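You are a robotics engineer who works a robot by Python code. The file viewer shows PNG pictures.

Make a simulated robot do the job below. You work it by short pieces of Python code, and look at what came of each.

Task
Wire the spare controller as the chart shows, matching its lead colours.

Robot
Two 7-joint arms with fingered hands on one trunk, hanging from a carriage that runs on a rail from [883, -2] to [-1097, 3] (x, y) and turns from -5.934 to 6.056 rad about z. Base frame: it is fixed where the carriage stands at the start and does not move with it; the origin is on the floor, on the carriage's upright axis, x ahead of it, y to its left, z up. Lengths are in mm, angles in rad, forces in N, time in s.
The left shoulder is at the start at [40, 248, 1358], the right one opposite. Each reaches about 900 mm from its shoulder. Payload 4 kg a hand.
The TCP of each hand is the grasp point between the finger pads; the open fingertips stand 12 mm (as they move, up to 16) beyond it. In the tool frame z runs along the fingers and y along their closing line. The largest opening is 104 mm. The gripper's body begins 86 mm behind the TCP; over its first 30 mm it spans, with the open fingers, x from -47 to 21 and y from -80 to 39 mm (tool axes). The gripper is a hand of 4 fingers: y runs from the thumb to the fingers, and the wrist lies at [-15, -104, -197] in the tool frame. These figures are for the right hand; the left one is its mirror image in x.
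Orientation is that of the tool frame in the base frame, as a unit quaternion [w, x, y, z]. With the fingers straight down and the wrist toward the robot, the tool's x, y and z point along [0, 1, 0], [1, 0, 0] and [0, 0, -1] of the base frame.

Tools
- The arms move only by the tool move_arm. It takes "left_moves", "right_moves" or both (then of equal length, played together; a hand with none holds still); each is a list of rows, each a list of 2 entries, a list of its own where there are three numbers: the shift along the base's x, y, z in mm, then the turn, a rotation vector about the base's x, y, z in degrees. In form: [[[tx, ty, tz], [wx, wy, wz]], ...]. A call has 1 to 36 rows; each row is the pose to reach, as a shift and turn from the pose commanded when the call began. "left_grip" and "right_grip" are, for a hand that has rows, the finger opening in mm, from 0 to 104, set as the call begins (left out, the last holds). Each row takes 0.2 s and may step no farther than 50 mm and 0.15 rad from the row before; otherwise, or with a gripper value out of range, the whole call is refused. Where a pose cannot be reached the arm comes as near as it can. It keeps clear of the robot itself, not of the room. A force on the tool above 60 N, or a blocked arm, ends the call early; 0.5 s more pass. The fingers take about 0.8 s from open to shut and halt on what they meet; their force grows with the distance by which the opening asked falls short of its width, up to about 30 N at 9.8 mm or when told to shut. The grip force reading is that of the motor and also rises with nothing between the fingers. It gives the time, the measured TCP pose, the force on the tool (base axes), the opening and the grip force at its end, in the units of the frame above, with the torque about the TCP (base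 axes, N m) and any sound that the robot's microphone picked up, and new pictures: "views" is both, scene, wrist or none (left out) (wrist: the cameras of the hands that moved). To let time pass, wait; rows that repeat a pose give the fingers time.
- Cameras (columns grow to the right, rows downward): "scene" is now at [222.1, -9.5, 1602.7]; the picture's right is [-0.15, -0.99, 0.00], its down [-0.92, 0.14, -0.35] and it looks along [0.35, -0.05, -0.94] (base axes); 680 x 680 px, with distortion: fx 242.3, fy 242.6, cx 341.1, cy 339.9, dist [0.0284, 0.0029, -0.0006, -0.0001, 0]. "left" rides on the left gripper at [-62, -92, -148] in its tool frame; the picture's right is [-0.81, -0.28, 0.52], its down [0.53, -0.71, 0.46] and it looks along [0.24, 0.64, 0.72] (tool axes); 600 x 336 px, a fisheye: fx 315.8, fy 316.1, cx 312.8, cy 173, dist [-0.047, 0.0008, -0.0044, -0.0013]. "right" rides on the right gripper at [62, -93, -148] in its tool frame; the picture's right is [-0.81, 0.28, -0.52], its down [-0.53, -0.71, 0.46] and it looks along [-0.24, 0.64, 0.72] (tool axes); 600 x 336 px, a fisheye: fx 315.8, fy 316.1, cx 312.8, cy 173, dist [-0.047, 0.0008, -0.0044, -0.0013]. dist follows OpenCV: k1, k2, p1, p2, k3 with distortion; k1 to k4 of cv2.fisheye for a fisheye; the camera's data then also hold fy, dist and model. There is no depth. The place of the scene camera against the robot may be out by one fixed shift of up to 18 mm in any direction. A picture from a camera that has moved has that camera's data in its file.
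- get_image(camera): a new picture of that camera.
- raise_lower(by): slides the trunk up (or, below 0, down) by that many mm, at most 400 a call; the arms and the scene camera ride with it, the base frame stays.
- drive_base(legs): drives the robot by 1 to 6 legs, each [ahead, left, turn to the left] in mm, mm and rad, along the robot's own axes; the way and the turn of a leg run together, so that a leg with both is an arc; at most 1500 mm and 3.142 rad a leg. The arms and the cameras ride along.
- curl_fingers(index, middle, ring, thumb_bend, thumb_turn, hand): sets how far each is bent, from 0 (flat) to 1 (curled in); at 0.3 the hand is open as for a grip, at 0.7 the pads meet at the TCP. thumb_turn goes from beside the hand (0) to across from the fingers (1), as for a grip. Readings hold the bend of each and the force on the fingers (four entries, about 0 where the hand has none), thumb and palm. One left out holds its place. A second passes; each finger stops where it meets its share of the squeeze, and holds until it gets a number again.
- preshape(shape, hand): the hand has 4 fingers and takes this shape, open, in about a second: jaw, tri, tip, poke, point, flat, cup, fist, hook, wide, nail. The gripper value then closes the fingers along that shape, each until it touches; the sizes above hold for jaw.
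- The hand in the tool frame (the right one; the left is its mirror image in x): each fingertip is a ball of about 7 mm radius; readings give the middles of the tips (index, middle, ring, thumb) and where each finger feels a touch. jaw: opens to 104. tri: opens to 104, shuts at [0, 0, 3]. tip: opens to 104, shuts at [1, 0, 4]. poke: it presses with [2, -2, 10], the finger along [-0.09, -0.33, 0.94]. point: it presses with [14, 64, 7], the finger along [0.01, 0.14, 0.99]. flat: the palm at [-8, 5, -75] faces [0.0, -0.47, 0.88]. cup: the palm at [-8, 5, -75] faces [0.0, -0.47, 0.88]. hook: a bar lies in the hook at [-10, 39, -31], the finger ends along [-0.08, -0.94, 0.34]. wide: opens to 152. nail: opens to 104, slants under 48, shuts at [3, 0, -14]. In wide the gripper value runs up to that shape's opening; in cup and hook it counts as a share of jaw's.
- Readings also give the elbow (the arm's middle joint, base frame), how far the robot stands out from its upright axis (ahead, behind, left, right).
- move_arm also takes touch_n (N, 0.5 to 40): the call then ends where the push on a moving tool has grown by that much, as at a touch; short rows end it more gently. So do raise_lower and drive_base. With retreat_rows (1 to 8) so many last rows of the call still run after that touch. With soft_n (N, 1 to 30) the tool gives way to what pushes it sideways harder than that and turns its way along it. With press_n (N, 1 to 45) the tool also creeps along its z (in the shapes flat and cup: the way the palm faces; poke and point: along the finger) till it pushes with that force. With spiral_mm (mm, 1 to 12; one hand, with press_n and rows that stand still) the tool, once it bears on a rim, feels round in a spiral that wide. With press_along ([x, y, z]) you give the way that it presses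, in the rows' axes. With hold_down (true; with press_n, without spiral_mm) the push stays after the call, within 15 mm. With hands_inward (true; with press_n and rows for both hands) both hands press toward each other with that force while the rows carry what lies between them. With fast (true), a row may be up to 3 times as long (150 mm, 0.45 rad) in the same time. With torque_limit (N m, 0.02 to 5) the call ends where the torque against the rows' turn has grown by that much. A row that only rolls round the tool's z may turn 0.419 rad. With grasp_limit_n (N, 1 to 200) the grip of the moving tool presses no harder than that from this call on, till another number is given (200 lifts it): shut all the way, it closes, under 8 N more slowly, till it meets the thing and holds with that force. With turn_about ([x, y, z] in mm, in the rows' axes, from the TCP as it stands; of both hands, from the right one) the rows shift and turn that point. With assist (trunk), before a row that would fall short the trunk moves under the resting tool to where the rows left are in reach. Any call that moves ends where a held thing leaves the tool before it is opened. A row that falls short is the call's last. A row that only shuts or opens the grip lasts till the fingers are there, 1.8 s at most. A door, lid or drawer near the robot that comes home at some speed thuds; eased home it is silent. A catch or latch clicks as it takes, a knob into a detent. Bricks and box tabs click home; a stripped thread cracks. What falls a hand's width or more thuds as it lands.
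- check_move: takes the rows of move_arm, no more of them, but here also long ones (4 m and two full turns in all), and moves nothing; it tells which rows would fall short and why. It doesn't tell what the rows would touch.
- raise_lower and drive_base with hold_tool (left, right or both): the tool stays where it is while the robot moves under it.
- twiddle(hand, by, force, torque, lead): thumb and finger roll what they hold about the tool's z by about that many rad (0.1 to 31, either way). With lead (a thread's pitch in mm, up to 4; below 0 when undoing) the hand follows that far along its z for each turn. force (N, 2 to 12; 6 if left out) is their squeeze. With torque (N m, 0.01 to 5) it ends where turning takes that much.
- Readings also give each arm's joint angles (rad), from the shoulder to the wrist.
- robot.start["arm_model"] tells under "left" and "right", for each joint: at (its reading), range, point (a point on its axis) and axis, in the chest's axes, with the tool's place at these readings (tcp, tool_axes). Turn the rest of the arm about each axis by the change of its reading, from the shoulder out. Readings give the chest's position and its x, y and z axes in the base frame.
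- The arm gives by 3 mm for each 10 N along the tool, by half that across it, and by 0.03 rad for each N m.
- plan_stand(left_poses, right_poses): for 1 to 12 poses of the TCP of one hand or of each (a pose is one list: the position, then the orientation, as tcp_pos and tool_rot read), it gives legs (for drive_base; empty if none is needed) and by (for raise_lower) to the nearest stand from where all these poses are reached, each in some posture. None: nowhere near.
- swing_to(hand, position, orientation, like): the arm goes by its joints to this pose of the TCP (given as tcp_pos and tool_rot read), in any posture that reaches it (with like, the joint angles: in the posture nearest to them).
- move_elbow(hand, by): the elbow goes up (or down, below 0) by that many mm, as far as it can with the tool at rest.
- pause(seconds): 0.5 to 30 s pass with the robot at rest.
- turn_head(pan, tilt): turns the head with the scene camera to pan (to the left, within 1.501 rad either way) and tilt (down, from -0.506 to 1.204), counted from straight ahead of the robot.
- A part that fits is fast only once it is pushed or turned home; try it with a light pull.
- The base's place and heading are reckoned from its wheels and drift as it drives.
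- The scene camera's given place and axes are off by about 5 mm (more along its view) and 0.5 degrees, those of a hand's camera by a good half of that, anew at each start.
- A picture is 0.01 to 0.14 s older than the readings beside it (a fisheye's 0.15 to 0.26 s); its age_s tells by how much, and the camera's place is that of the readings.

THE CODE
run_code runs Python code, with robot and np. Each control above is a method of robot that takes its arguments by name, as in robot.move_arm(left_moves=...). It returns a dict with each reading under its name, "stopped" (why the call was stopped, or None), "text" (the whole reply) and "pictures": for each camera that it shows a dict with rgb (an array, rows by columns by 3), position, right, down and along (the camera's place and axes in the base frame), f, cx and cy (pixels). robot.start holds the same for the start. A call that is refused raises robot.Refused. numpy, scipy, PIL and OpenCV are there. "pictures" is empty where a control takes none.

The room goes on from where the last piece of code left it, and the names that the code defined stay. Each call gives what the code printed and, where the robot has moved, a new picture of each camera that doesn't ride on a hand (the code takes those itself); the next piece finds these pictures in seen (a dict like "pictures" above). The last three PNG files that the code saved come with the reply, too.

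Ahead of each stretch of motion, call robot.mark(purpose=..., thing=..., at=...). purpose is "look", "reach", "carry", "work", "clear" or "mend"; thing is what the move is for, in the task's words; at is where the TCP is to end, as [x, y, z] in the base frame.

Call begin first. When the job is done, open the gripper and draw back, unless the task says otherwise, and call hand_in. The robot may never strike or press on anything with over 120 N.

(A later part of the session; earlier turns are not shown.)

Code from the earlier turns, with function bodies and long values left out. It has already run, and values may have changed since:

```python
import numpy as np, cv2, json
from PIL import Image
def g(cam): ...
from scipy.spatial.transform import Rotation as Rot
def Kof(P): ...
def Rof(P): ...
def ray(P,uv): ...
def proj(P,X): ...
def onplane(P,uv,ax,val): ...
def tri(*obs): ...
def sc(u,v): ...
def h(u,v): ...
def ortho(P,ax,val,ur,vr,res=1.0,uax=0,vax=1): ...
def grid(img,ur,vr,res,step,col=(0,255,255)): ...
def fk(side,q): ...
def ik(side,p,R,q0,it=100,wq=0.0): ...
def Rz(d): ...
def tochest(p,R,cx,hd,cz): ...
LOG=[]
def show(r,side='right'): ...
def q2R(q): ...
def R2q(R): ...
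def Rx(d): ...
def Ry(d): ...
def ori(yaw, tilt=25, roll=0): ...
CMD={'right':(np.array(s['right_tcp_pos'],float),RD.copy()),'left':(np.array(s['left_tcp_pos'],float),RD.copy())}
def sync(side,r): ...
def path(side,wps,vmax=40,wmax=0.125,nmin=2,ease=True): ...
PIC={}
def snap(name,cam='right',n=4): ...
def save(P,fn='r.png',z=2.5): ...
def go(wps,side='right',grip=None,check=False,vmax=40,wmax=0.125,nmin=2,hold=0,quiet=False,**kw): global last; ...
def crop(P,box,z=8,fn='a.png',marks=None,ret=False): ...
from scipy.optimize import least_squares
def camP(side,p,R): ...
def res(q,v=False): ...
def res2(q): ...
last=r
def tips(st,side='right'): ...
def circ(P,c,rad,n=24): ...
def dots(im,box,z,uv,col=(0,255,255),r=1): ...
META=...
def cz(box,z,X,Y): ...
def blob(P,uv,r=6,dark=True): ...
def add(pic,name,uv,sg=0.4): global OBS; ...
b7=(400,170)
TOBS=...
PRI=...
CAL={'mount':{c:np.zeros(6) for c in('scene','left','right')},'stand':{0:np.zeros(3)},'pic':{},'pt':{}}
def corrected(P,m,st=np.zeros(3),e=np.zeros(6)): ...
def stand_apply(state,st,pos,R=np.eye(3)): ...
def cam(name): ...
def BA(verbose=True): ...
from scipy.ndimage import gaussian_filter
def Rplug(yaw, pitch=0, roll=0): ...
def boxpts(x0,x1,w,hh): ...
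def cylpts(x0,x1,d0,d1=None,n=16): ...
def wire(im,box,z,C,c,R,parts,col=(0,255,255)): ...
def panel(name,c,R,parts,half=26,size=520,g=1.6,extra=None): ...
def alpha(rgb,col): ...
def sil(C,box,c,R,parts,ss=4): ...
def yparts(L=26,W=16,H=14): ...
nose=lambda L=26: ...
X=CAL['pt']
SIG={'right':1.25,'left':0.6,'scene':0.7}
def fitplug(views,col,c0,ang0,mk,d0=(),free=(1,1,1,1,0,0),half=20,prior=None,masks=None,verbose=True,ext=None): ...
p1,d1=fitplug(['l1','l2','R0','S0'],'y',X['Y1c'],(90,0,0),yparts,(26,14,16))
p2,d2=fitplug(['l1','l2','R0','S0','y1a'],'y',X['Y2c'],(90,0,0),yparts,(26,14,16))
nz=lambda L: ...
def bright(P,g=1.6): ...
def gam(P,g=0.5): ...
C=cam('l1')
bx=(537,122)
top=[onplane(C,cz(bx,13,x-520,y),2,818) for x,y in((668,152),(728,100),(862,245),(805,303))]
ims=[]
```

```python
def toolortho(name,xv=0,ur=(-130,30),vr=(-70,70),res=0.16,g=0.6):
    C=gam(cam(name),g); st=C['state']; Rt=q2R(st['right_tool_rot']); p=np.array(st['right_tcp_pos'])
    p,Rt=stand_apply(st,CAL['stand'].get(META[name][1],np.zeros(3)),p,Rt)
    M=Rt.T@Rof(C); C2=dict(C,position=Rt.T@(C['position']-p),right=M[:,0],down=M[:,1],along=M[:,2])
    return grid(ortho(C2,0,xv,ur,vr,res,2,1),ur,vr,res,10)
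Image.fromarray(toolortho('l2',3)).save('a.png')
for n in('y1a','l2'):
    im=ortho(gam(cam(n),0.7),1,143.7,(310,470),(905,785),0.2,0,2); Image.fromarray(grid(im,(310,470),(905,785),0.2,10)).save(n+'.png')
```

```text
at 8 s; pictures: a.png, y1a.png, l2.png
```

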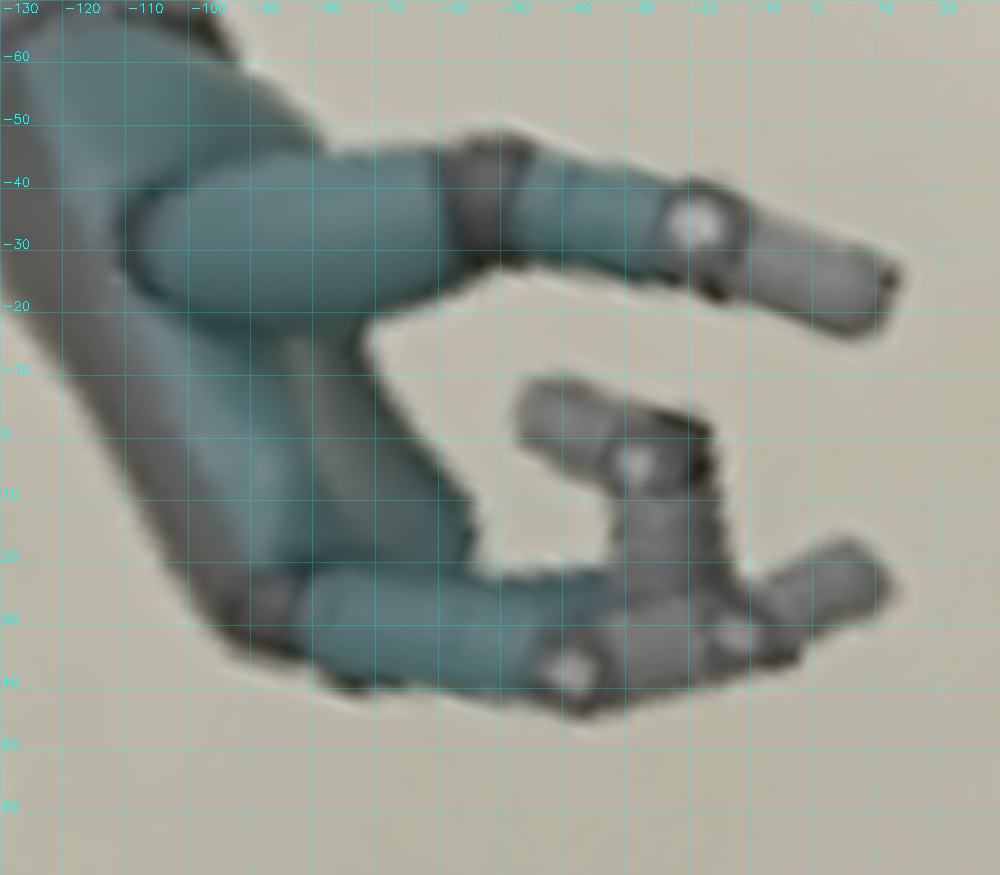

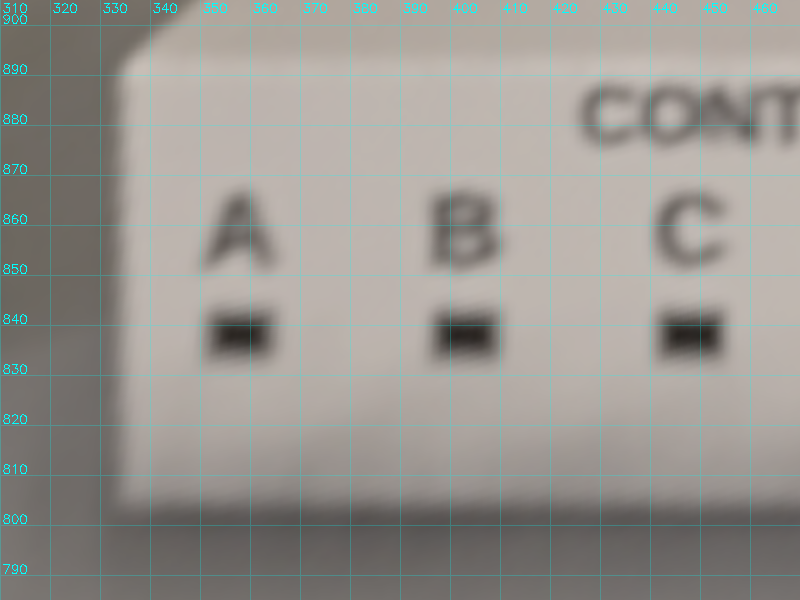

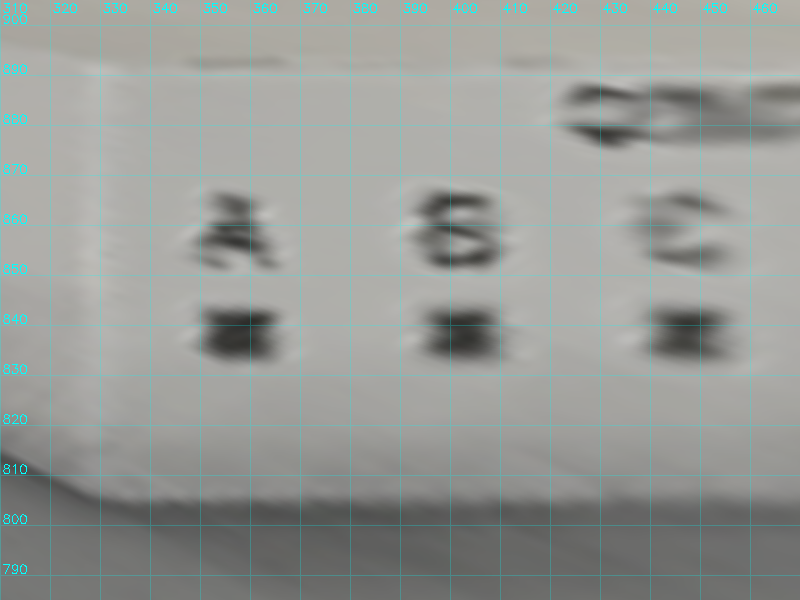

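```python
STAND=0
def drive(dx,**kw):
    global last,STAND
    old=last; r=robot.drive_base(legs=[[float(dx),0,0]],**kw); last=r; LOG.append(r); STAND+=1
    CAL['stand'][STAND]=CAL['stand'][STAND-1].copy()
    sync('right',r); sync('left',r); show(r); return r
def shot(name,c='right',n=4):
    P=snap(name,c,n); META[name]=(c,STAND); CAL['pic'].pop(name,None); return P
robot.mark(purpose='reach',thing='yellow lead plug',at=[557,-36,818])
r=drive(115,hold_tool='right')
save(shot('y1c'),'r.png',2); save(shot('l3','left'),'l.png',2)
```

```text
time 11.3
stopped None
right_tcp_pos [555.1, -45.3, 931.1]
right_tool_rot [-0.218, 0.001, 0.976, 0.0]
right_contact_force [0.2, -0.4, 0.3]
right_ft_torque [0.0, 0.0, 0.0]
right_grip_width 30.8
right_gripper_force 0.0
right_bend [0.58, 0.93, 0.95, 0.59, 1.0]
right_finger forces [0.0, 0.0, 0.0, 0.1, 0.0, 0.0]
right_fingertips [[-0.1, 21.8, 4.1], [-9.1, -4.2, -47.1], [-25.3, -6.5, -55.1], [-0.3, -23.8, 3.3]]
right_joint angles [0.698, 0.407, -0.935, 1.342, 1.529, -1.435, -0.803]
right_elbow [366.3, -352.8, 1133.1]
chest position [115.0, -0.5, 1358.5]
robot x, y, heading [116.6, -0.5, -0.003]
stands out [599.0, 296.0, 353.0, 437.0]
at 11 s; pictures: scene, r.png, l.png
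```

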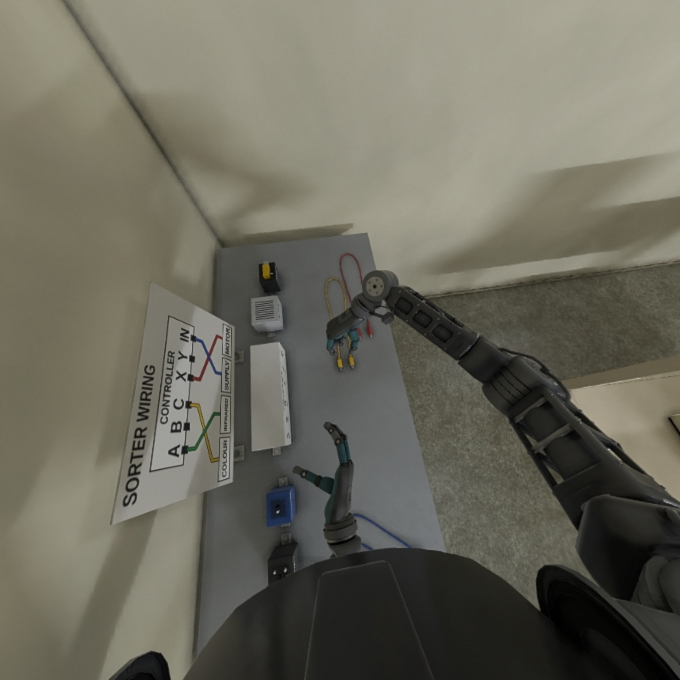

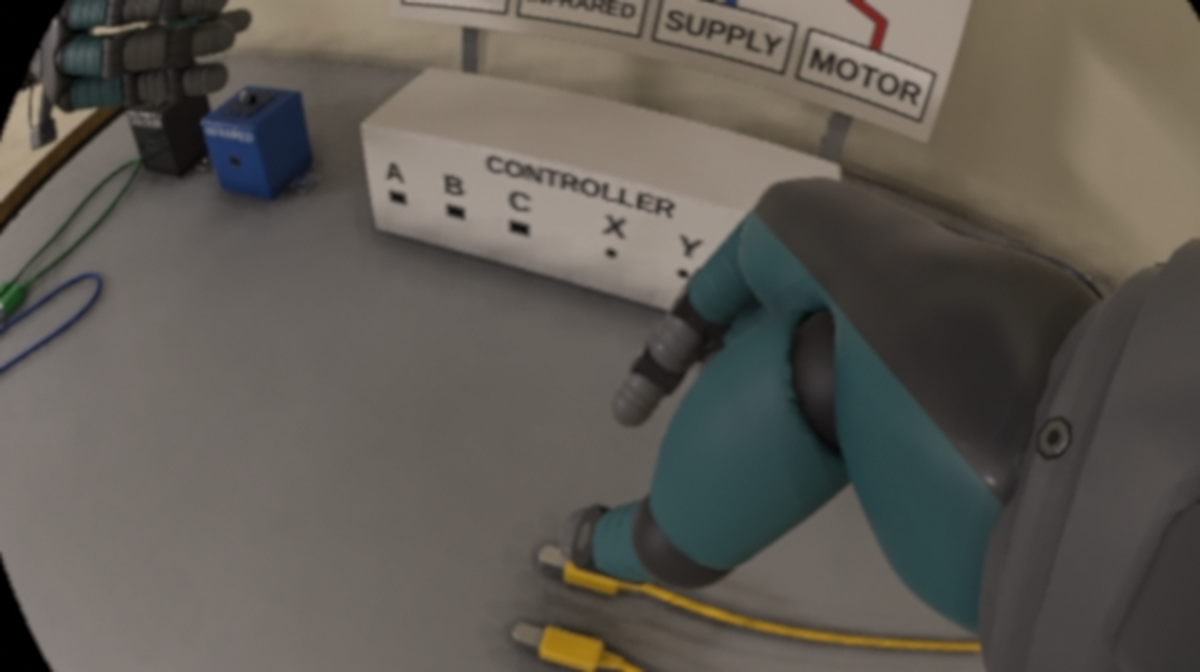

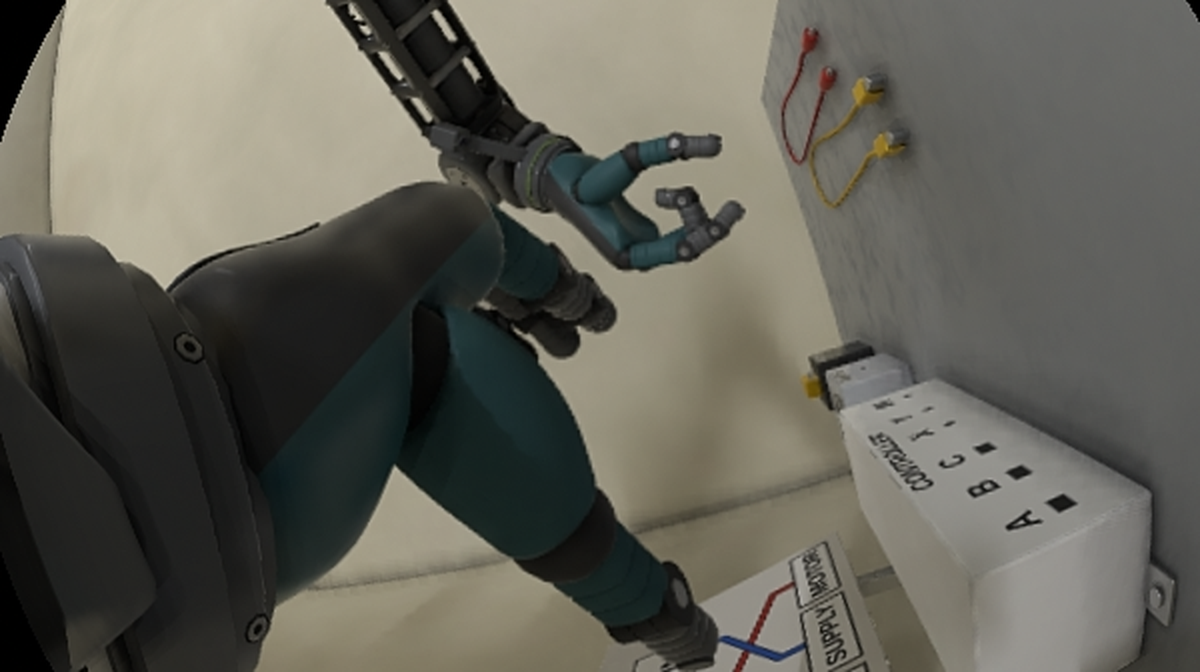

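```python
def autosock(name,names,showit=False):
    C=cam(name)
    for n in names:
        Xn=CAL['pt'].get(n,PRI[n]); uv=proj(C,Xn)[0]; px=C['f']/np.linalg.norm(Xn-C['position'])
        r=int(np.ceil((6.5 if n in('A','B','C','INF','COL') else 3.3)*px+(3.5 if META[name][0]=='right' else 2)))
        try: b=blob(C,uv,r)
        except Exception as e: print('fail',n); continue
        print(name,n,'shift',np.round(np.array(b)-uv,1),end='; ')
        if np.isfinite(b).all() and np.linalg.norm(np.array(b)-uv)<r: add(name,n,b,0.3)
    print()
autosock('y1c',['A','B','C','X']); autosock('l3',['A','B','C','X'])
IDX=np.array([-0.1,21.8,4.1])
Rr=ori(90,25,12)
r=go([(np.array([557,-34.5,841])-Rr@IDX,Rr)],vmax=30)
shot('y1d'); shot('l4','left'); autosock('y1d',['A','B','C']); BA(False)
save(PIC['y1d'],'r.png',2)
YP=yparts(26,12,16)+[boxpts(13,26,8,12)]
X=CAL['pt']; T=tips(last)
ims=[panel(n,X[k],Rplug(90),YP,half=45,size=700,extra=T) for n,k in(('y1d','Y1c'),('l4','Y1c'))]
Image.fromarray(np.hstack(ims)).save('a.png'); print(T)
```

```text
y1c A shift [-1.2 -1.1]; y1c B shift [-1.3 -1.2]; y1c C shift [-1.4 -1.4]; y1c X shift [-1.5 -1.3]; 
l3 A shift [-0.8 -1.2]; l3 B shift [-0.8 -1.3]; l3 C shift [-0.8 -1.3]; l3 X shift [-0.8 -1.4]; 
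time 12.4
stopped None
right_tcp_pos [558.3, -53.8, 849.1]
right_tool_rot [-0.217, 0.02, 0.971, -0.103]
right_contact_force [0.3, -0.8, 0.2]
right_ft_torque [0.01, 0.04, 0.01]
right_grip_width 30.8
right_gripper_force 0.1
right_bend [0.58, 0.93, 0.95, 0.59, 1.0]
right_finger forces [0.0, 0.0, 0.0, 0.0, 0.1, 0.0]
right_fingertips [[-0.1, 21.8, 4.1], [-9.1, -4.2, -47.1], [-25.3, -6.5, -55.1], [-0.3, -23.8, 3.3]]
right_joint angles [0.723, 0.291, -1.051, 1.103, 1.367, -1.4, -0.824]
right_elbow [377.2, -312.8, 1135.6]
chest position [115.2, -0.7, 1358.6]
robot x, y, heading [116.7, -0.5, -0.003]
stands out [602.0, 296.0, 353.0, 399.0]
* right joints allow a turn about the tool's z of [2.443, -0.698]
cmd [558.64 -55.04 849.21] rot err deg [-0.04  0.23  0.29]
y1d A shift [-2.7  2.3]; y1d B shift [-2.8  1.9]; y1d C shift [-3.1  1.6]; 
cost 19.7 mount {'scene': array([-0.82, -0.25, -3.36,  1.44, -0.49, -2.25]), 'left': array([ 0.57,  0.87, -4.18,  0.72, -3.34,  1.32]), 'right': array([ 1.92,  1.55,  0.34, -0.73,  1.43,  2.03])} stand {0: array([0., 0., 0.]), 1: array([1.61, 1.45, 0.89])}
{'A': array([357.76, 143.81, 838.2 ]), 'B': array([402.8 , 143.82, 838.2 ]), 'C': array([447.92, 143.82, 838.22]), 'IN': array([604.71, 143.91, 838.19]), 'INF': array([192.16, 143.88, 838.06]), 'R1c': array([ 659.36, -119.12,  805.97]), 'R2c': array([ 661.19, -159.01,  805.88]), 'SUP': array([763.39, 143.81, 838.28]), 'X': array([508.16, 143.87, 838.17]), 'Y': array([551.67, 143.84, 838.19]), 'Y1c': array([556.74, -36.4 , 810.71]), 'Y2c': array([558.29, -77.14, 809.74])}
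[[556.52 -33.27 840.89]
 [586.58 -49.66 887.85]
 [604.66 -51.74 888.66]
 [557.31 -77.73 851.02]]
at 12 s; pictures: scene, r.png, a.png
```

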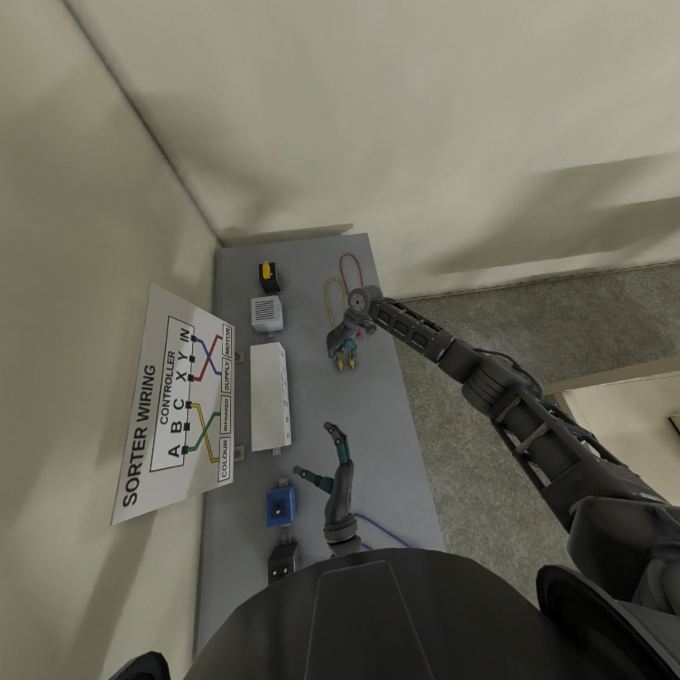

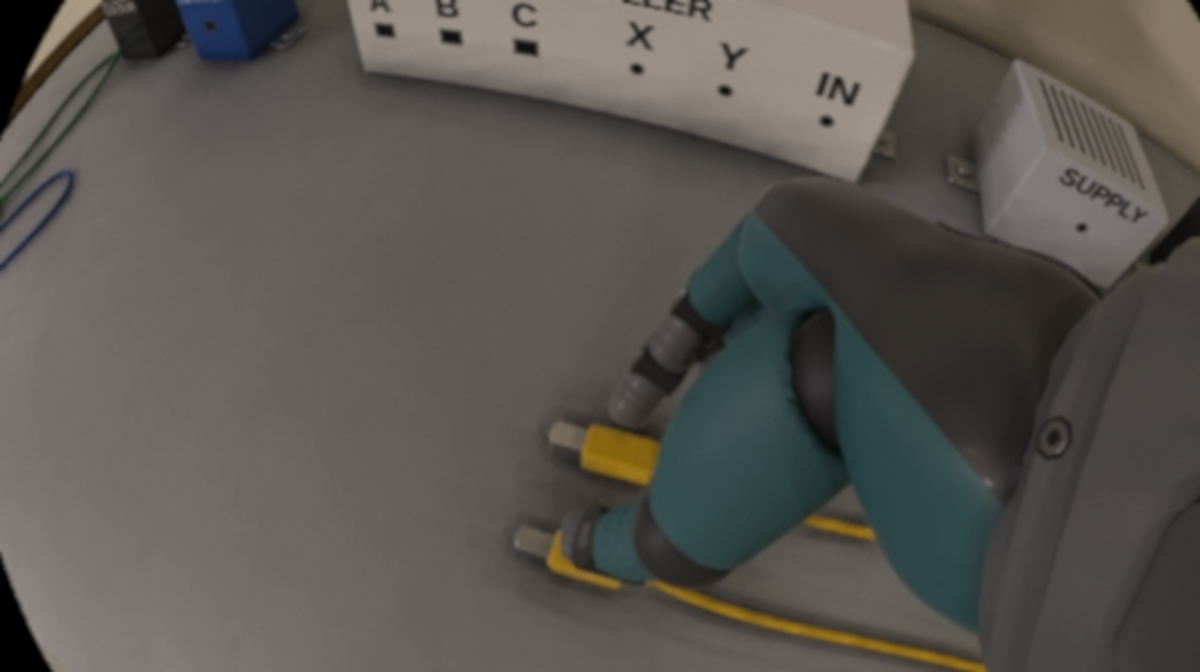

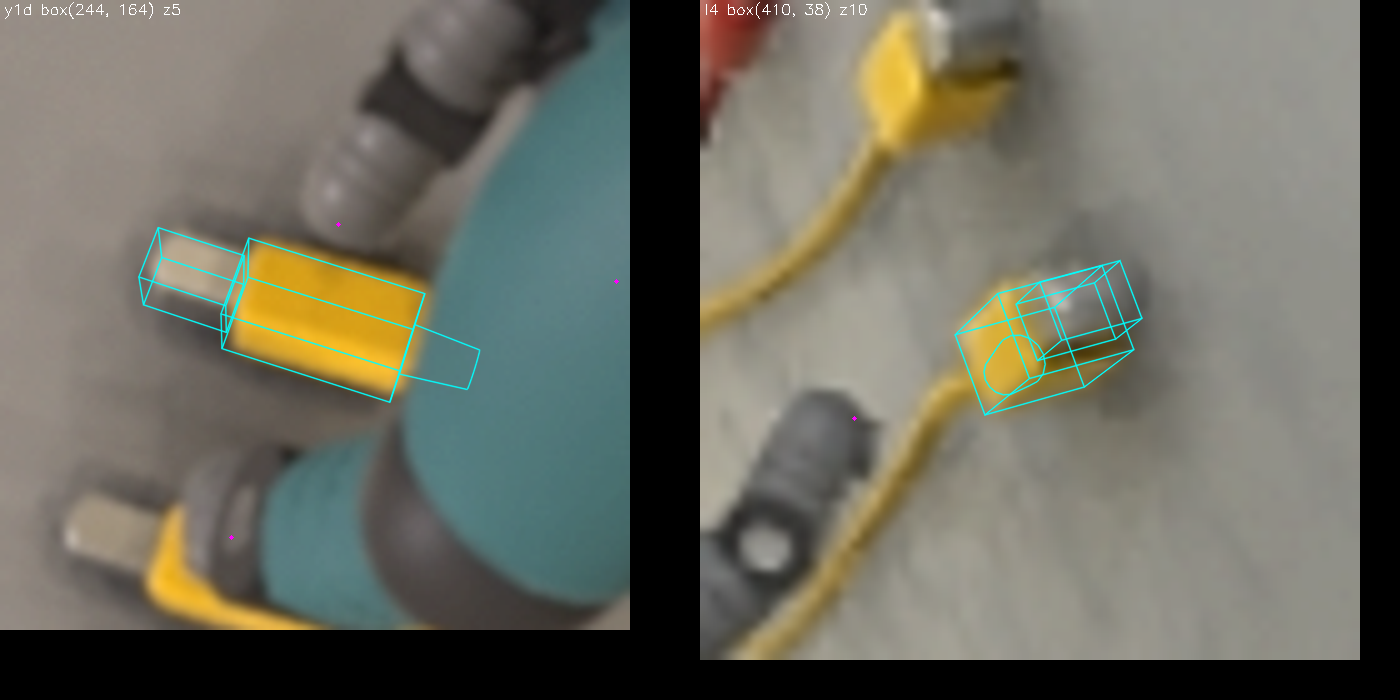

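```python
def shiftobs(name,key,c,z,dx,dy,sg=0.5): add(name,key,proj(cam(name),c)[0]+np.array([dx,dy])/z,sg)
shiftobs('y1d','Y1c',X['Y1c'],5,8,-2,0.5); shiftobs('l4','Y1c',X['Y1c'],10,3,-3,0.4)
TOBS.append(('l4',0,cz((410,38),10,830-700,428),0.7))
autosock('y1d',['X','Y','IN','SUP']); autosock('l4',['A','B','C'])
BA()
def w2r(p,R=None):
    st=CAL['stand'][STAND]; c=np.array(last['chest position'],float)*[1,1,0]; Q=Rot.from_rotvec([0,0,st[2]/1000]).as_matrix()
    q=c+(np.array(p,float)-[st[0],st[1],0]-c)@Q
    return q if R is None else (q,Q.T@R)
def r2w(p,R=np.eye(3)): return stand_apply(last,CAL['stand'][STAND],np.array(p,float),R)
print(w2r(CAL['pt']['Y1c']),tips(last)[0])
```

```text
y1d X shift [-0.3 -0.5]; y1d Y shift [ 1.3 -0.4]; y1d IN shift [ 0.3 -1. ]; y1d SUP shift [ 0.1 -2. ]; 
l4 A shift [-1.3 -0.8]; l4 B shift [-1.1 -0.8]; l4 C shift [-0.9 -0.8]; 
L0 {'R1c': (0.1, 0.1), 'R2c': (0.0, 0.2)}
R0 {'IN': (-0.0, -0.1), 'SUP': (-0.1, -0.0), 'Y1c': (0.3, 0.0), 'Y2c': (0.6, -0.0), 'R1c': (0.3, 0.0), 'R2c': (-0.0, 0.2)}
S0 {'Y1c': (-0.1, -0.0), 'Y2c': (0.2, 0.3), 'R1c': (0.0, 0.1), 'R2c': (-0.1, -0.5)}
l1 {'Y1c': (-0.3, 0.4), 'Y2c': (-0.1, 0.0)}
  tip l1 3 [ 0.23 -0.72]
  tip l1 0 [ 1.09 -0.57]
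l2 {'A': (-0.1, 0.0), 'B': (-0.0, -0.0), 'C': (-0.0, 0.0), 'X': (-0.0, -0.2), 'Y': (-0.1, -0.0), 'IN': (-0.0, -0.2), 'INF': (-0.0, 0.1), 'Y1c': (0.5, -0.4), 'Y2c': (-0.2, -0.3), 'R1c': (-0.1, 0.4), 'R2c': (-0.1, -0.0)}
  tip l2 3 [0.07 0.58]
  tip l2 0 [-0.08 -0.19]
l3 {'A': (0.0, -0.2), 'B': (0.0, -0.1), 'C': (-0.0, 0.0), 'X': (0.0, 0.2)}
l4 {'Y1c': (-0.3, 0.0), 'A': (0.1, 0.0), 'B': (0.1, 0.1), 'C': (0.0, 0.1)}
  tip l4 0 [ 1.56 -0.06]
y1a {'A': (0.1, 0.1), 'B': (0.1, -0.0), 'C': (-0.0, -0.0), 'X': (-0.1, -0.2), 'INF': (-0.1, 0.2), 'Y2c': (0.1, -0.5)}
  tip y1b 0 [-1.29  0.87]
y1c {'A': (-0.1, 0.1), 'B': (-0.0, 0.1), 'C': (0.0, 0.1), 'X': (0.0, -0.0)}
y1d {'A': (-0.0, -0.4), 'B': (-0.0, -0.2), 'C': (0.0, -0.1), 'Y1c': (-0.0, 0.0), 'X': (0.1, 0.1), 'Y': (-0.0, 0.0), 'IN': (-0.0, 0.1), 'SUP': (-0.0, 0.1)}
cost 27.5 mount {'scene': array([-0.84, -0.01, -3.63,  1.34, -0.43, -2.18]), 'left': array([ 1.34,  0.93, -4.2 ,  0.3 , -3.8 ,  1.42]), 'right': array([2.12, 2.2 , 0.81, 0.12, 0.29, 3.02])} stand {0: array([0., 0., 0.]), 1: array([ 1.08,  2.18, -2.04])}
{'A': array([357.71, 143.72, 838.03]), 'B': array([402.75, 143.64, 838.  ]), 'C': array([447.86, 143.57, 837.98]), 'IN': array([604.82, 143.78, 838.03]), 'INF': array([192.03, 143.69, 837.87]), 'R1c': array([ 659.1 , -119.19,  805.84]), 'R2c': array([ 660.94, -159.06,  805.72]), 'SUP': array([763.2 , 143.98, 838.29]), 'X': array([507.94, 143.57, 837.97]), 'Y': array([552.8 , 143.74, 837.98]), 'Y1c': array([556.96, -36.34, 809.18]), 'Y2c': array([558.15, -77.16, 809.42])}
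[555.96 -37.62 809.18] [556.52 -33.27 840.89]
at 12 s; pictures: none, as the robot has not moved
```

```python
def rel(d,side='right'): return (CMD[side][0]+np.array(d,float),CMD[side][1])
def rows_do(rows,side='right',grip=None,quiet=False,**kw):
    global last
    rows=[[list(map(float,a)),list(map(float,b))] for a,b in rows]
    a={side+'_moves':rows}
    if grip is not None: a[side+'_grip']=grip
    p0,R0_=CMD[side]
    r=robot.move_arm(**a,**kw); last=r; LOG.append(r)
    if r['stopped'] or any(k in kw for k in('press_n','soft_n')): sync(side,r)
    else: CMD[side]=(p0+rows[-1][0],Rot.from_rotvec(np.radians(rows[-1][1])).as_matrix()@R0_)
    if not quiet: show(r,side)
    return r
Z3=[0,0,0]
robot.mark(purpose='work',thing='yellow lead plug: tip it onto its flat face',at=[558,-28,833])
r=rows_do([([-0.3,-1.5,-5],Z3),([-0.5,-2.5,-10],Z3)]+[([-0.5,-2.5,-10-2*i],Z3) for i in range(1,6)],touch_n=2)
print(tips(last)[0])
shot('y1e'); shot('l5','left'); X=CAL['pt']
def wt(): return r2w(tips(last))[0]
ims=[panel(n,X[k],Rplug(90),None,half=45,size=700,extra=wt()) for n,k in(('y1e','Y1c'),('l5','Y1c'))]
Image.fromarray(np.hstack(ims)).save('a.png')
```

```text
time 14.5
stopped stopped in row 7 (right hand): the force on the tool changed by as much as was asked; the commanded pose now lies on the row's line, as far along as the tool got
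right_tcp_pos [559.3, -56.0, 832.3]
right_tool_rot [-0.216, 0.02, 0.971, -0.102]
right_contact_force [-0.2, -1.0, 3.0]
right_ft_torque [0.05, -0.02, -0.01]
right_grip_width 28.5
right_gripper_force 0.0
right_bend [0.58, 0.93, 0.95, 0.59, 1.0]
right_finger forces [2.6, 0.0, 0.0, 0.0, 0.1, 0.0]
right_fingertips [[-0.1, 21.8, 4.1], [-9.1, -4.2, -47.1], [-25.3, -6.5, -55.1], [-0.3, -23.8, 3.3]]
right_joint angles [0.716, 0.272, -1.052, 1.045, 1.361, -1.381, -0.867]
right_elbow [374.8, -308.8, 1126.0]
chest position [115.3, -0.5, 1358.6]
robot x, y, heading [116.7, -0.5, -0.003]
stands out [602.0, 296.0, 353.0, 393.0]
* right_touch [[-5.6, 22.6, 10.8], None, None, None]
* right joints allow a turn about the tool's z of [2.967, -0.524]
* stopped in row 7 (right hand) the force on the tool changed by as much as was asked; the commanded pose now lies on the row's line, as far along as the tool got
[557.54 -35.46 824.12]
at 14 s; pictures: scene, a.png
```

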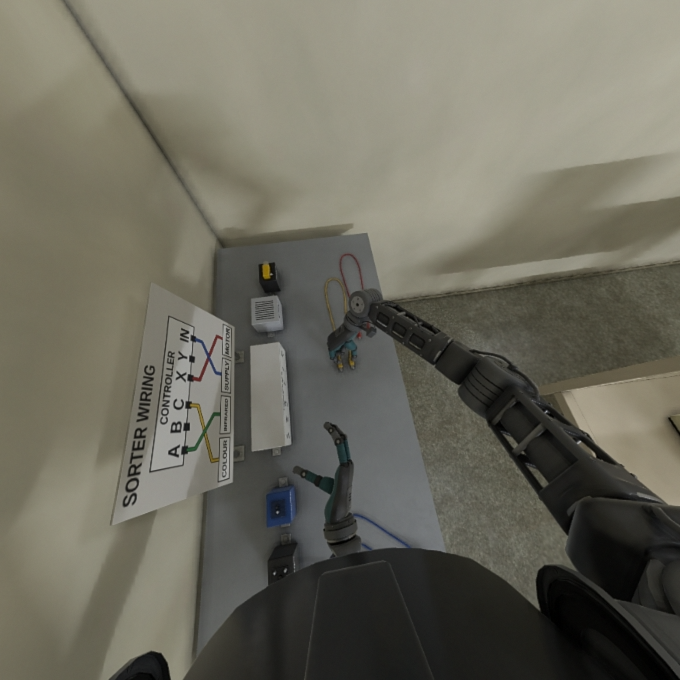

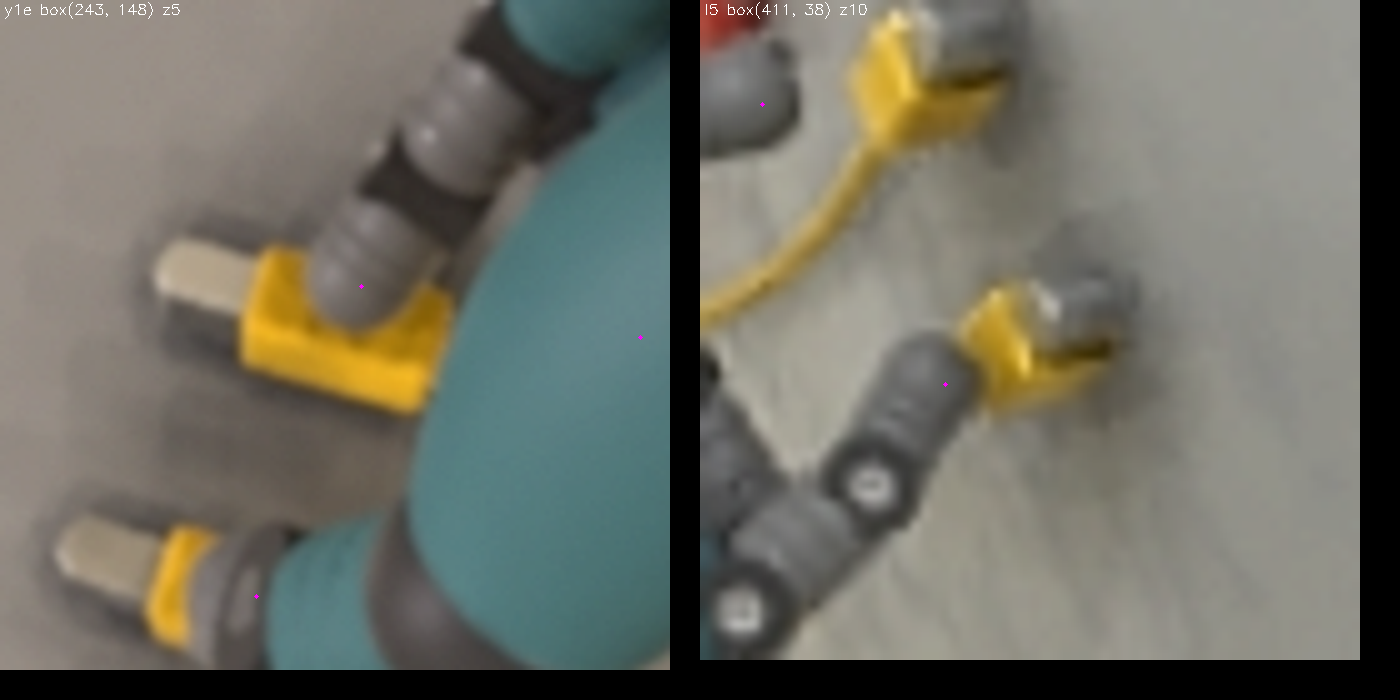

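```python
r=rows_do([([0,d,z],Z3) for d,z in((3,0.2),(6,0.2),(9,-0.3),(12,-1.1),(15,-1.6),(19,-1.2),(24,0.5),(29,2.5),(33,3.5))],touch_n=9)
shot('y1f'); shot('l6','left')
c=X['Y1c']+[0,14,-2]
ims=[panel(n,c,Rplug(90),None,half=45,size=700,extra=wt()) for n in('y1f','l6')]
Image.fromarray(np.hstack(ims)).save('a.png')
```

```text
time 16.7
stopped None
right_tcp_pos [557.8, -23.8, 836.9]
right_tool_rot [-0.216, 0.02, 0.971, -0.103]
right_contact_force [0.8, 0.3, 0.2]
right_ft_torque [0.01, 0.03, 0.02]
right_grip_width 29.7
right_gripper_force 0.1
right_bend [0.57, 0.93, 0.95, 0.59, 1.0]
right_finger forces [0.0, 0.0, 0.0, 0.0, 0.0, 0.1]
right_fingertips [[-0.1, 23.4, 4.4], [-9.1, -4.2, -47.1], [-25.3, -6.5, -55.1], [-0.3, -23.8, 3.3]]
right_joint angles [0.73, 0.204, -1.063, 1.011, 1.339, -1.37, -0.833]
right_elbow [383.5, -286.2, 1126.1]
chest position [115.2, -0.4, 1358.5]
robot x, y, heading [116.7, -0.5, -0.003]
stands out [601.0, 296.0, 353.0, 371.0]
* right joints allow a turn about the tool's z of [2.793, -0.524]
at 17 s; pictures: scene, a.png
```

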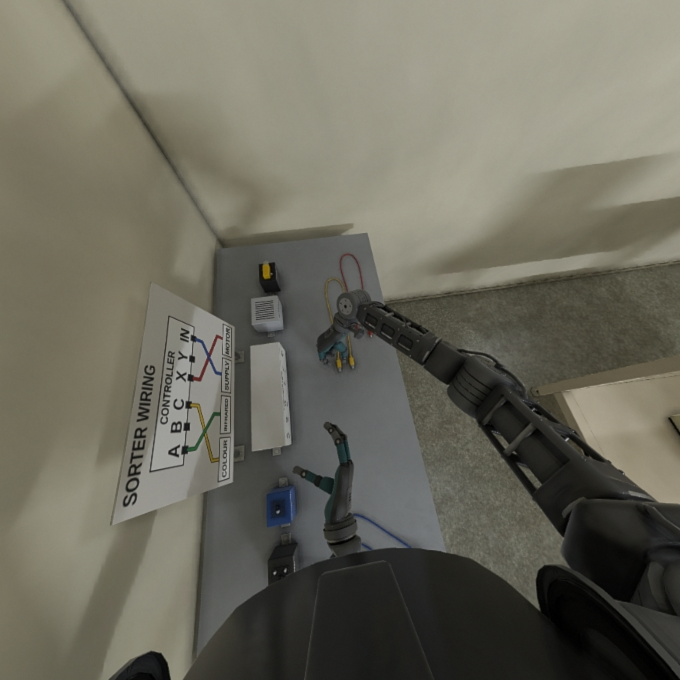

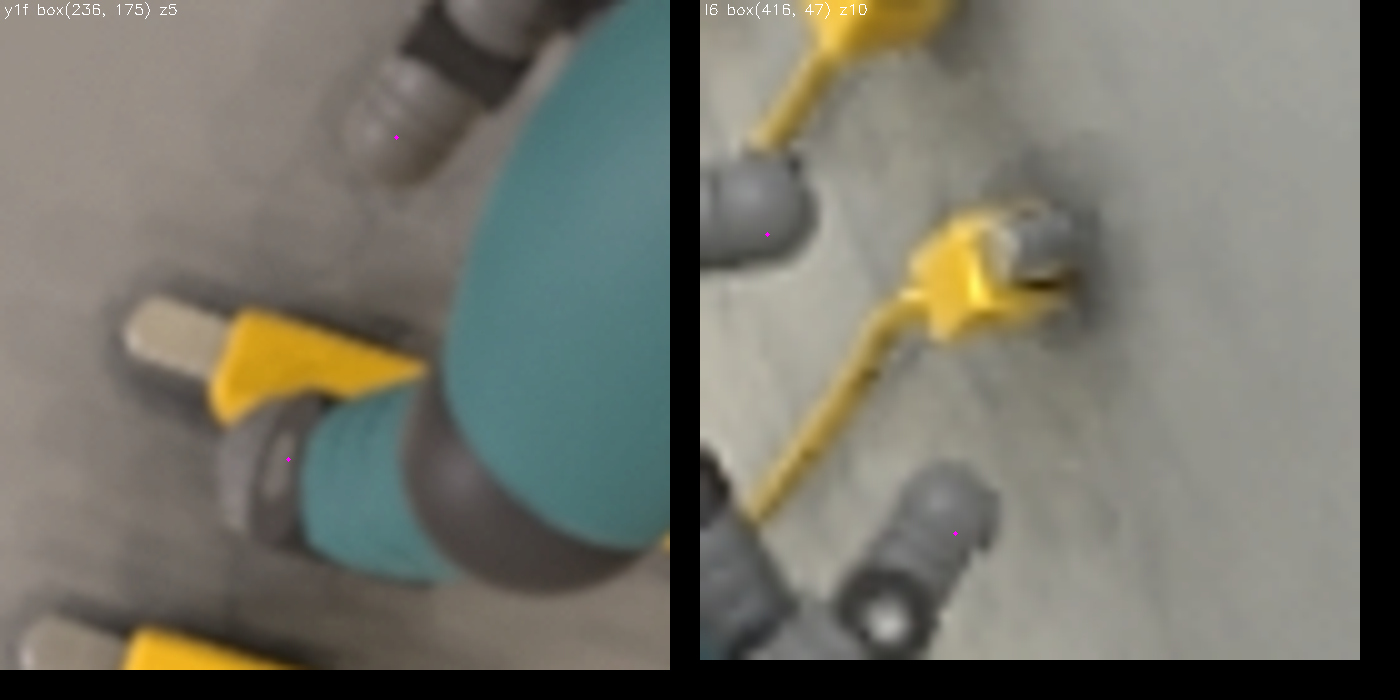

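```python
autosock('l6',['A','B','C']); autosock('l5',['A','B','C']); autosock('y1e',['A','B','C','X','Y','IN']); autosock('y1f',['A','B','C','X','Y','IN']); BA(False); X=CAL['pt']
c=X['Y1c'].copy(); c[2]=808.5
ims=[panel(n,c,Rplug(90),YP,half=30,size=520,extra=wt()) for n in('y1d','y1e','y1f','l4','l5','l6')]
Image.fromarray(np.vstack([np.hstack(ims[:3]),np.hstack(ims[3:])])).save('a.png')
print(last['text'])
```

```text
l6 A shift [-0.9  0.4]; l6 B shift [-0.7  0.3]; l6 C shift [-0.6  0.2]; 
l5 A shift [-1.   0.4]; l5 B shift [-0.9  0.3]; l5 C shift [-0.7  0.2]; 
fail A
fail B
fail C
y1e X shift [ 1.6 -1.7]; y1e Y shift [ 1.9 -1.5]; y1e IN shift [ 2.1 -1.2]; 
y1f A shift [ 1.8 -2.3]; y1f B shift [ 2.  -2.4]; y1f C shift [ 2.1 -2.5]; y1f X shift [ 2.1 -2.4]; y1f Y shift [ 2.2 -2.2]; y1f IN shift [ 2.2 -1.9]; 
cost 38.5 mount {'scene': array([-0.72,  0.09, -3.25,  1.26, -0.42, -2.27]), 'left': array([ 1.36,  0.97, -4.  ,  0.01, -3.13,  1.33]), 'right': array([ 1.75,  3.03,  2.01,  1.11, -0.04,  2.95])} stand {0: array([0., 0., 0.]), 1: array([ 0.46,  1.03, -0.91])}
{'A': array([357.73, 143.41, 838.06]), 'B': array([402.71, 143.33, 838.05]), 'C': array([447.72, 143.23, 838.03]), 'IN': array([604.58, 143.42, 838.05]), 'INF': array([192.28, 143.54, 837.87]), 'R1c': array([ 658.78, -119.24,  805.93]), 'R2c': array([ 660.58, -159.03,  805.87]), 'SUP': array([762.6 , 143.48, 838.34]), 'X': array([507.62, 143.26, 838.05]), 'Y': array([552.57, 143.41, 838.03]), 'Y1c': array([556.67, -36.61, 809.33]), 'Y2c': array([557.82, -77.11, 809.72])}
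time: 16.7
left_tcp_pos: [320.2, 59.8, 989.6]
left_tool_rot: [-0.165, 0.709, 0.329, 0.602]
left_contact_force: [0.3, -0.1, -0.3]
left_ft_torque: [-0.02, 0.01, 0.02]
left_grip_width: 104.0
left_gripper_force: 0.0
left_shape: jaw
left_bend: [0.3, 0.3, 0.3, 0.3, 0.97]
left_finger forces: [0.1, 0.0, 0.1, 0.0, 0.0, 0.0]
left_fingertips: [[-6.3, 57.2, 2.6], [11.3, 59.7, 3.7], [27.7, 59.9, -0.6], [0.5, -59.0, 1.8]]
left_joint angles: [-0.956, 0.161, -0.841, 2.049, 0.848, 0.929, -2.576]
left_elbow: [-99.6, 277.9, 1153.9]
right_tcp_pos: [557.8, -23.8, 836.9]
right_tool_rot: [-0.216, 0.02, 0.971, -0.103]
right_contact_force: [0.8, 0.3, 0.2]
right_ft_torque: [0.01, 0.03, 0.02]
right_grip_width: 29.7
right_gripper_force: 0.1
right_shape: tip
right_bend: [0.57, 0.93, 0.95, 0.59, 1.0]
right_finger forces: [0.0, 0.0, 0.0, 0.0, 0.0, 0.1]
right_fingertips: [[-0.1, 23.4, 4.4], [-9.1, -4.2, -47.1], [-25.3, -6.5, -55.1], [-0.3, -23.8, 3.3]]
right_joint angles: [0.73, 0.204, -1.063, 1.011, 1.339, -1.37, -0.833]
right_elbow: [383.5, -286.2, 1126.1]
right joints allow a turn about the tool's z of: [2.793, -0.524]
trunk travel left (down, up): [-480.0, 283.0]
robot x, y, heading: [116.7, -0.5, -0.003]
stands out: [601.0, 296.0, 353.0, 371.0]
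chest position: [115.2, -0.4, 1358.5]
chest axes: [[1.0, 0.0, 0.0], [0.0, 1.0, 0.0001], [0.0, -0.0001, 1.0]]
head pan, tilt: [-0.152, 1.21]
at 17 s; pictures: a.png
```

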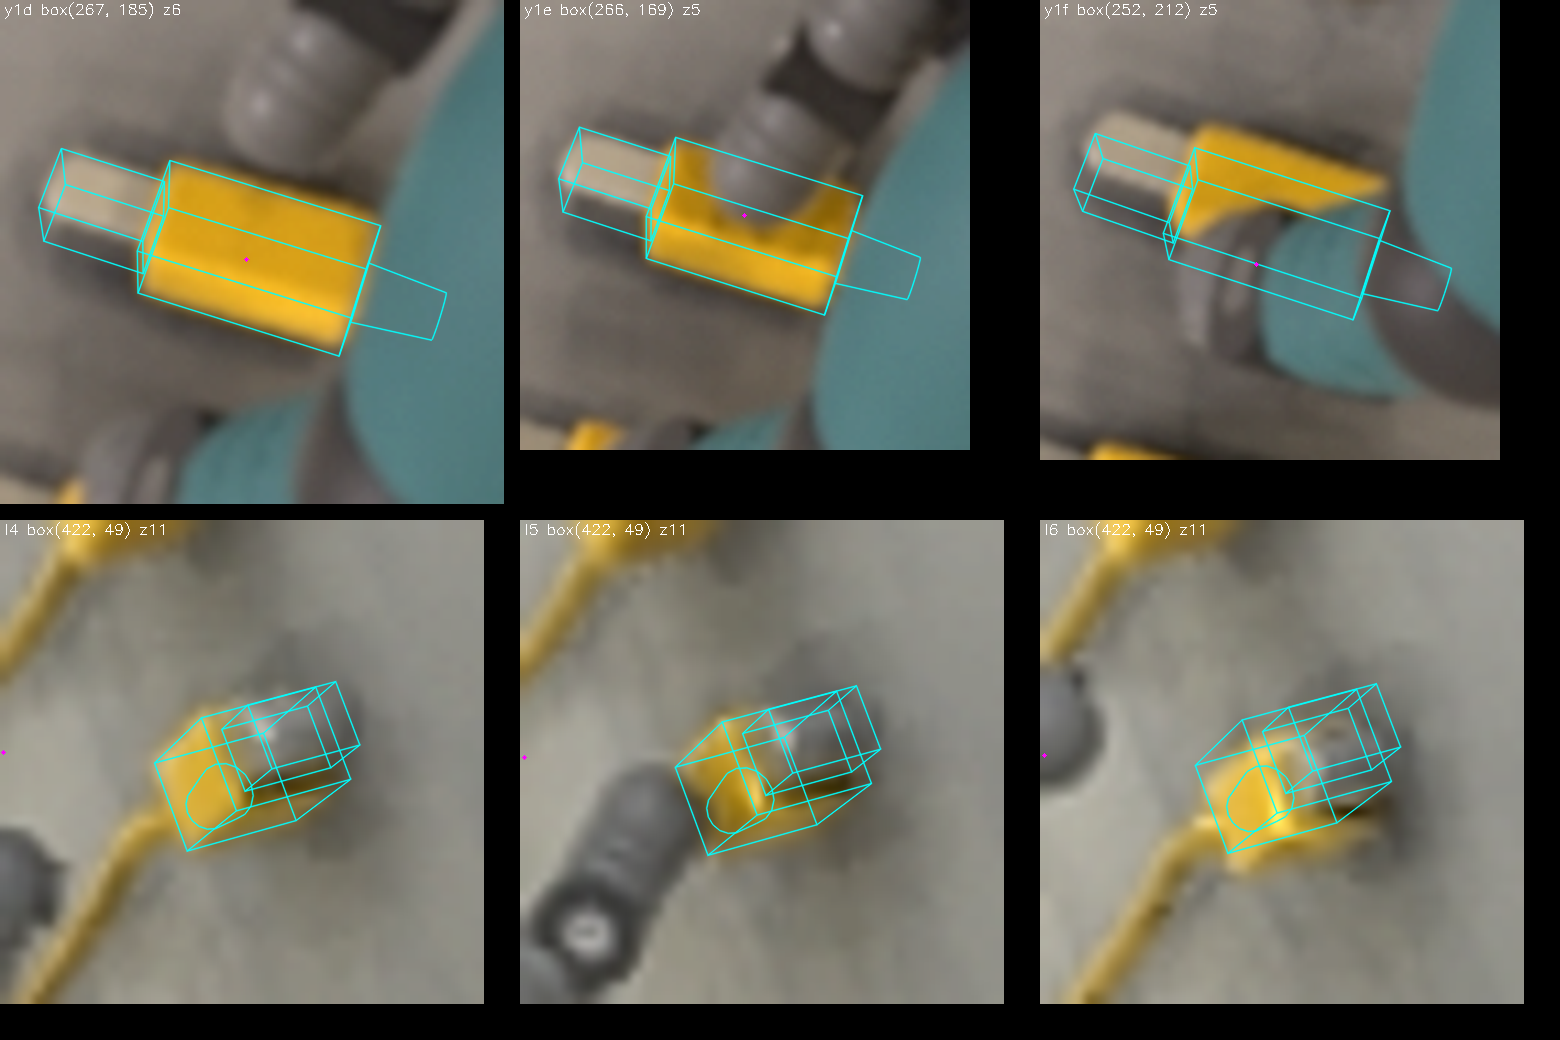

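```python
THB=np.array(last['right_fingertips'][3]); TZ=800.0
c=w2r([556.7,-34.1,808]); print(c)
Rg=ori(90,25,0); piv=np.array([c[0],c[1]+6,TZ])
robot.mark(purpose='mend',thing='yellow lead plug: tip it onto its flat face',at=[557,0,826])
r=go([(piv+[0,-23,22]-Rg@THB,Rg),(piv+[0,-22.5,13.5]-Rg@THB,Rg)],vmax=10,wmax=0.08,quiet=True)
print('thumb',tips(last)[3]-piv,last['right_finger forces'])
off=tips(last)[3]-(piv+[0,-22.5,13.5]); p0=CMD['right'][0]
rows=[(piv+[0,y,z]-Rg@THB-p0-[0,0,off[2]],Z3) for y,z in((-19.5,14),(-16.5,16.8),(-13,19.2),(-9,20.8),(-5,21.6),(-1,22),(3,21.8),(6,21.5))]
r=rows_do(rows,touch_n=6)
print('thumb',tips(last)[3]-piv)
shot('y1g'); shot('l7','left')
c=X['Y1c']+[0,14,-2]
ims=[panel(n,c,Rplug(90),None,half=40,size=700,extra=wt()) for n in('y1g','l7')]
Image.fromarray(np.hstack(ims)).save('a.png')
```

```text
[556.27 -34.73 808.  ]
thumb [ -0.5  -24.17  13.16] [0.0, 0.0, 0.0, 0.0, 0.0, 0.0]
time 20.3
stopped None
right_tcp_pos [557.8, -0.4, 825.4]
right_tool_rot [-0.217, 0.002, 0.976, 0.0]
right_contact_force [-0.3, 0.2, -0.3]
right_ft_torque [-0.02, 0.01, 0.0]
right_grip_width 29.7
right_gripper_force 0.0
right_bend [0.57, 0.93, 0.95, 0.59, 1.0]
right_finger forces [0.1, 0.1, 0.0, 0.0, 0.2, 0.0]
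right_fingertips [[-0.1, 23.9, 4.3], [-9.1, -4.2, -47.1], [-25.3, -6.5, -55.1], [-0.3, -23.8, 3.3]]
right_joint angles [0.667, 0.175, -0.969, 0.937, 1.445, -1.307, -1.028]
right_elbow [369.7, -279.5, 1116.0]
chest position [115.2, -0.6, 1358.5]
robot x, y, heading [116.7, -0.5, -0.003]
stands out [594.0, 296.0, 353.0, 363.0]
* right joints allow a turn about the tool's z of [2.967, -0.349]
thumb [ 0.31  4.53 22.3 ]
at 20 s; pictures: scene, a.png
```

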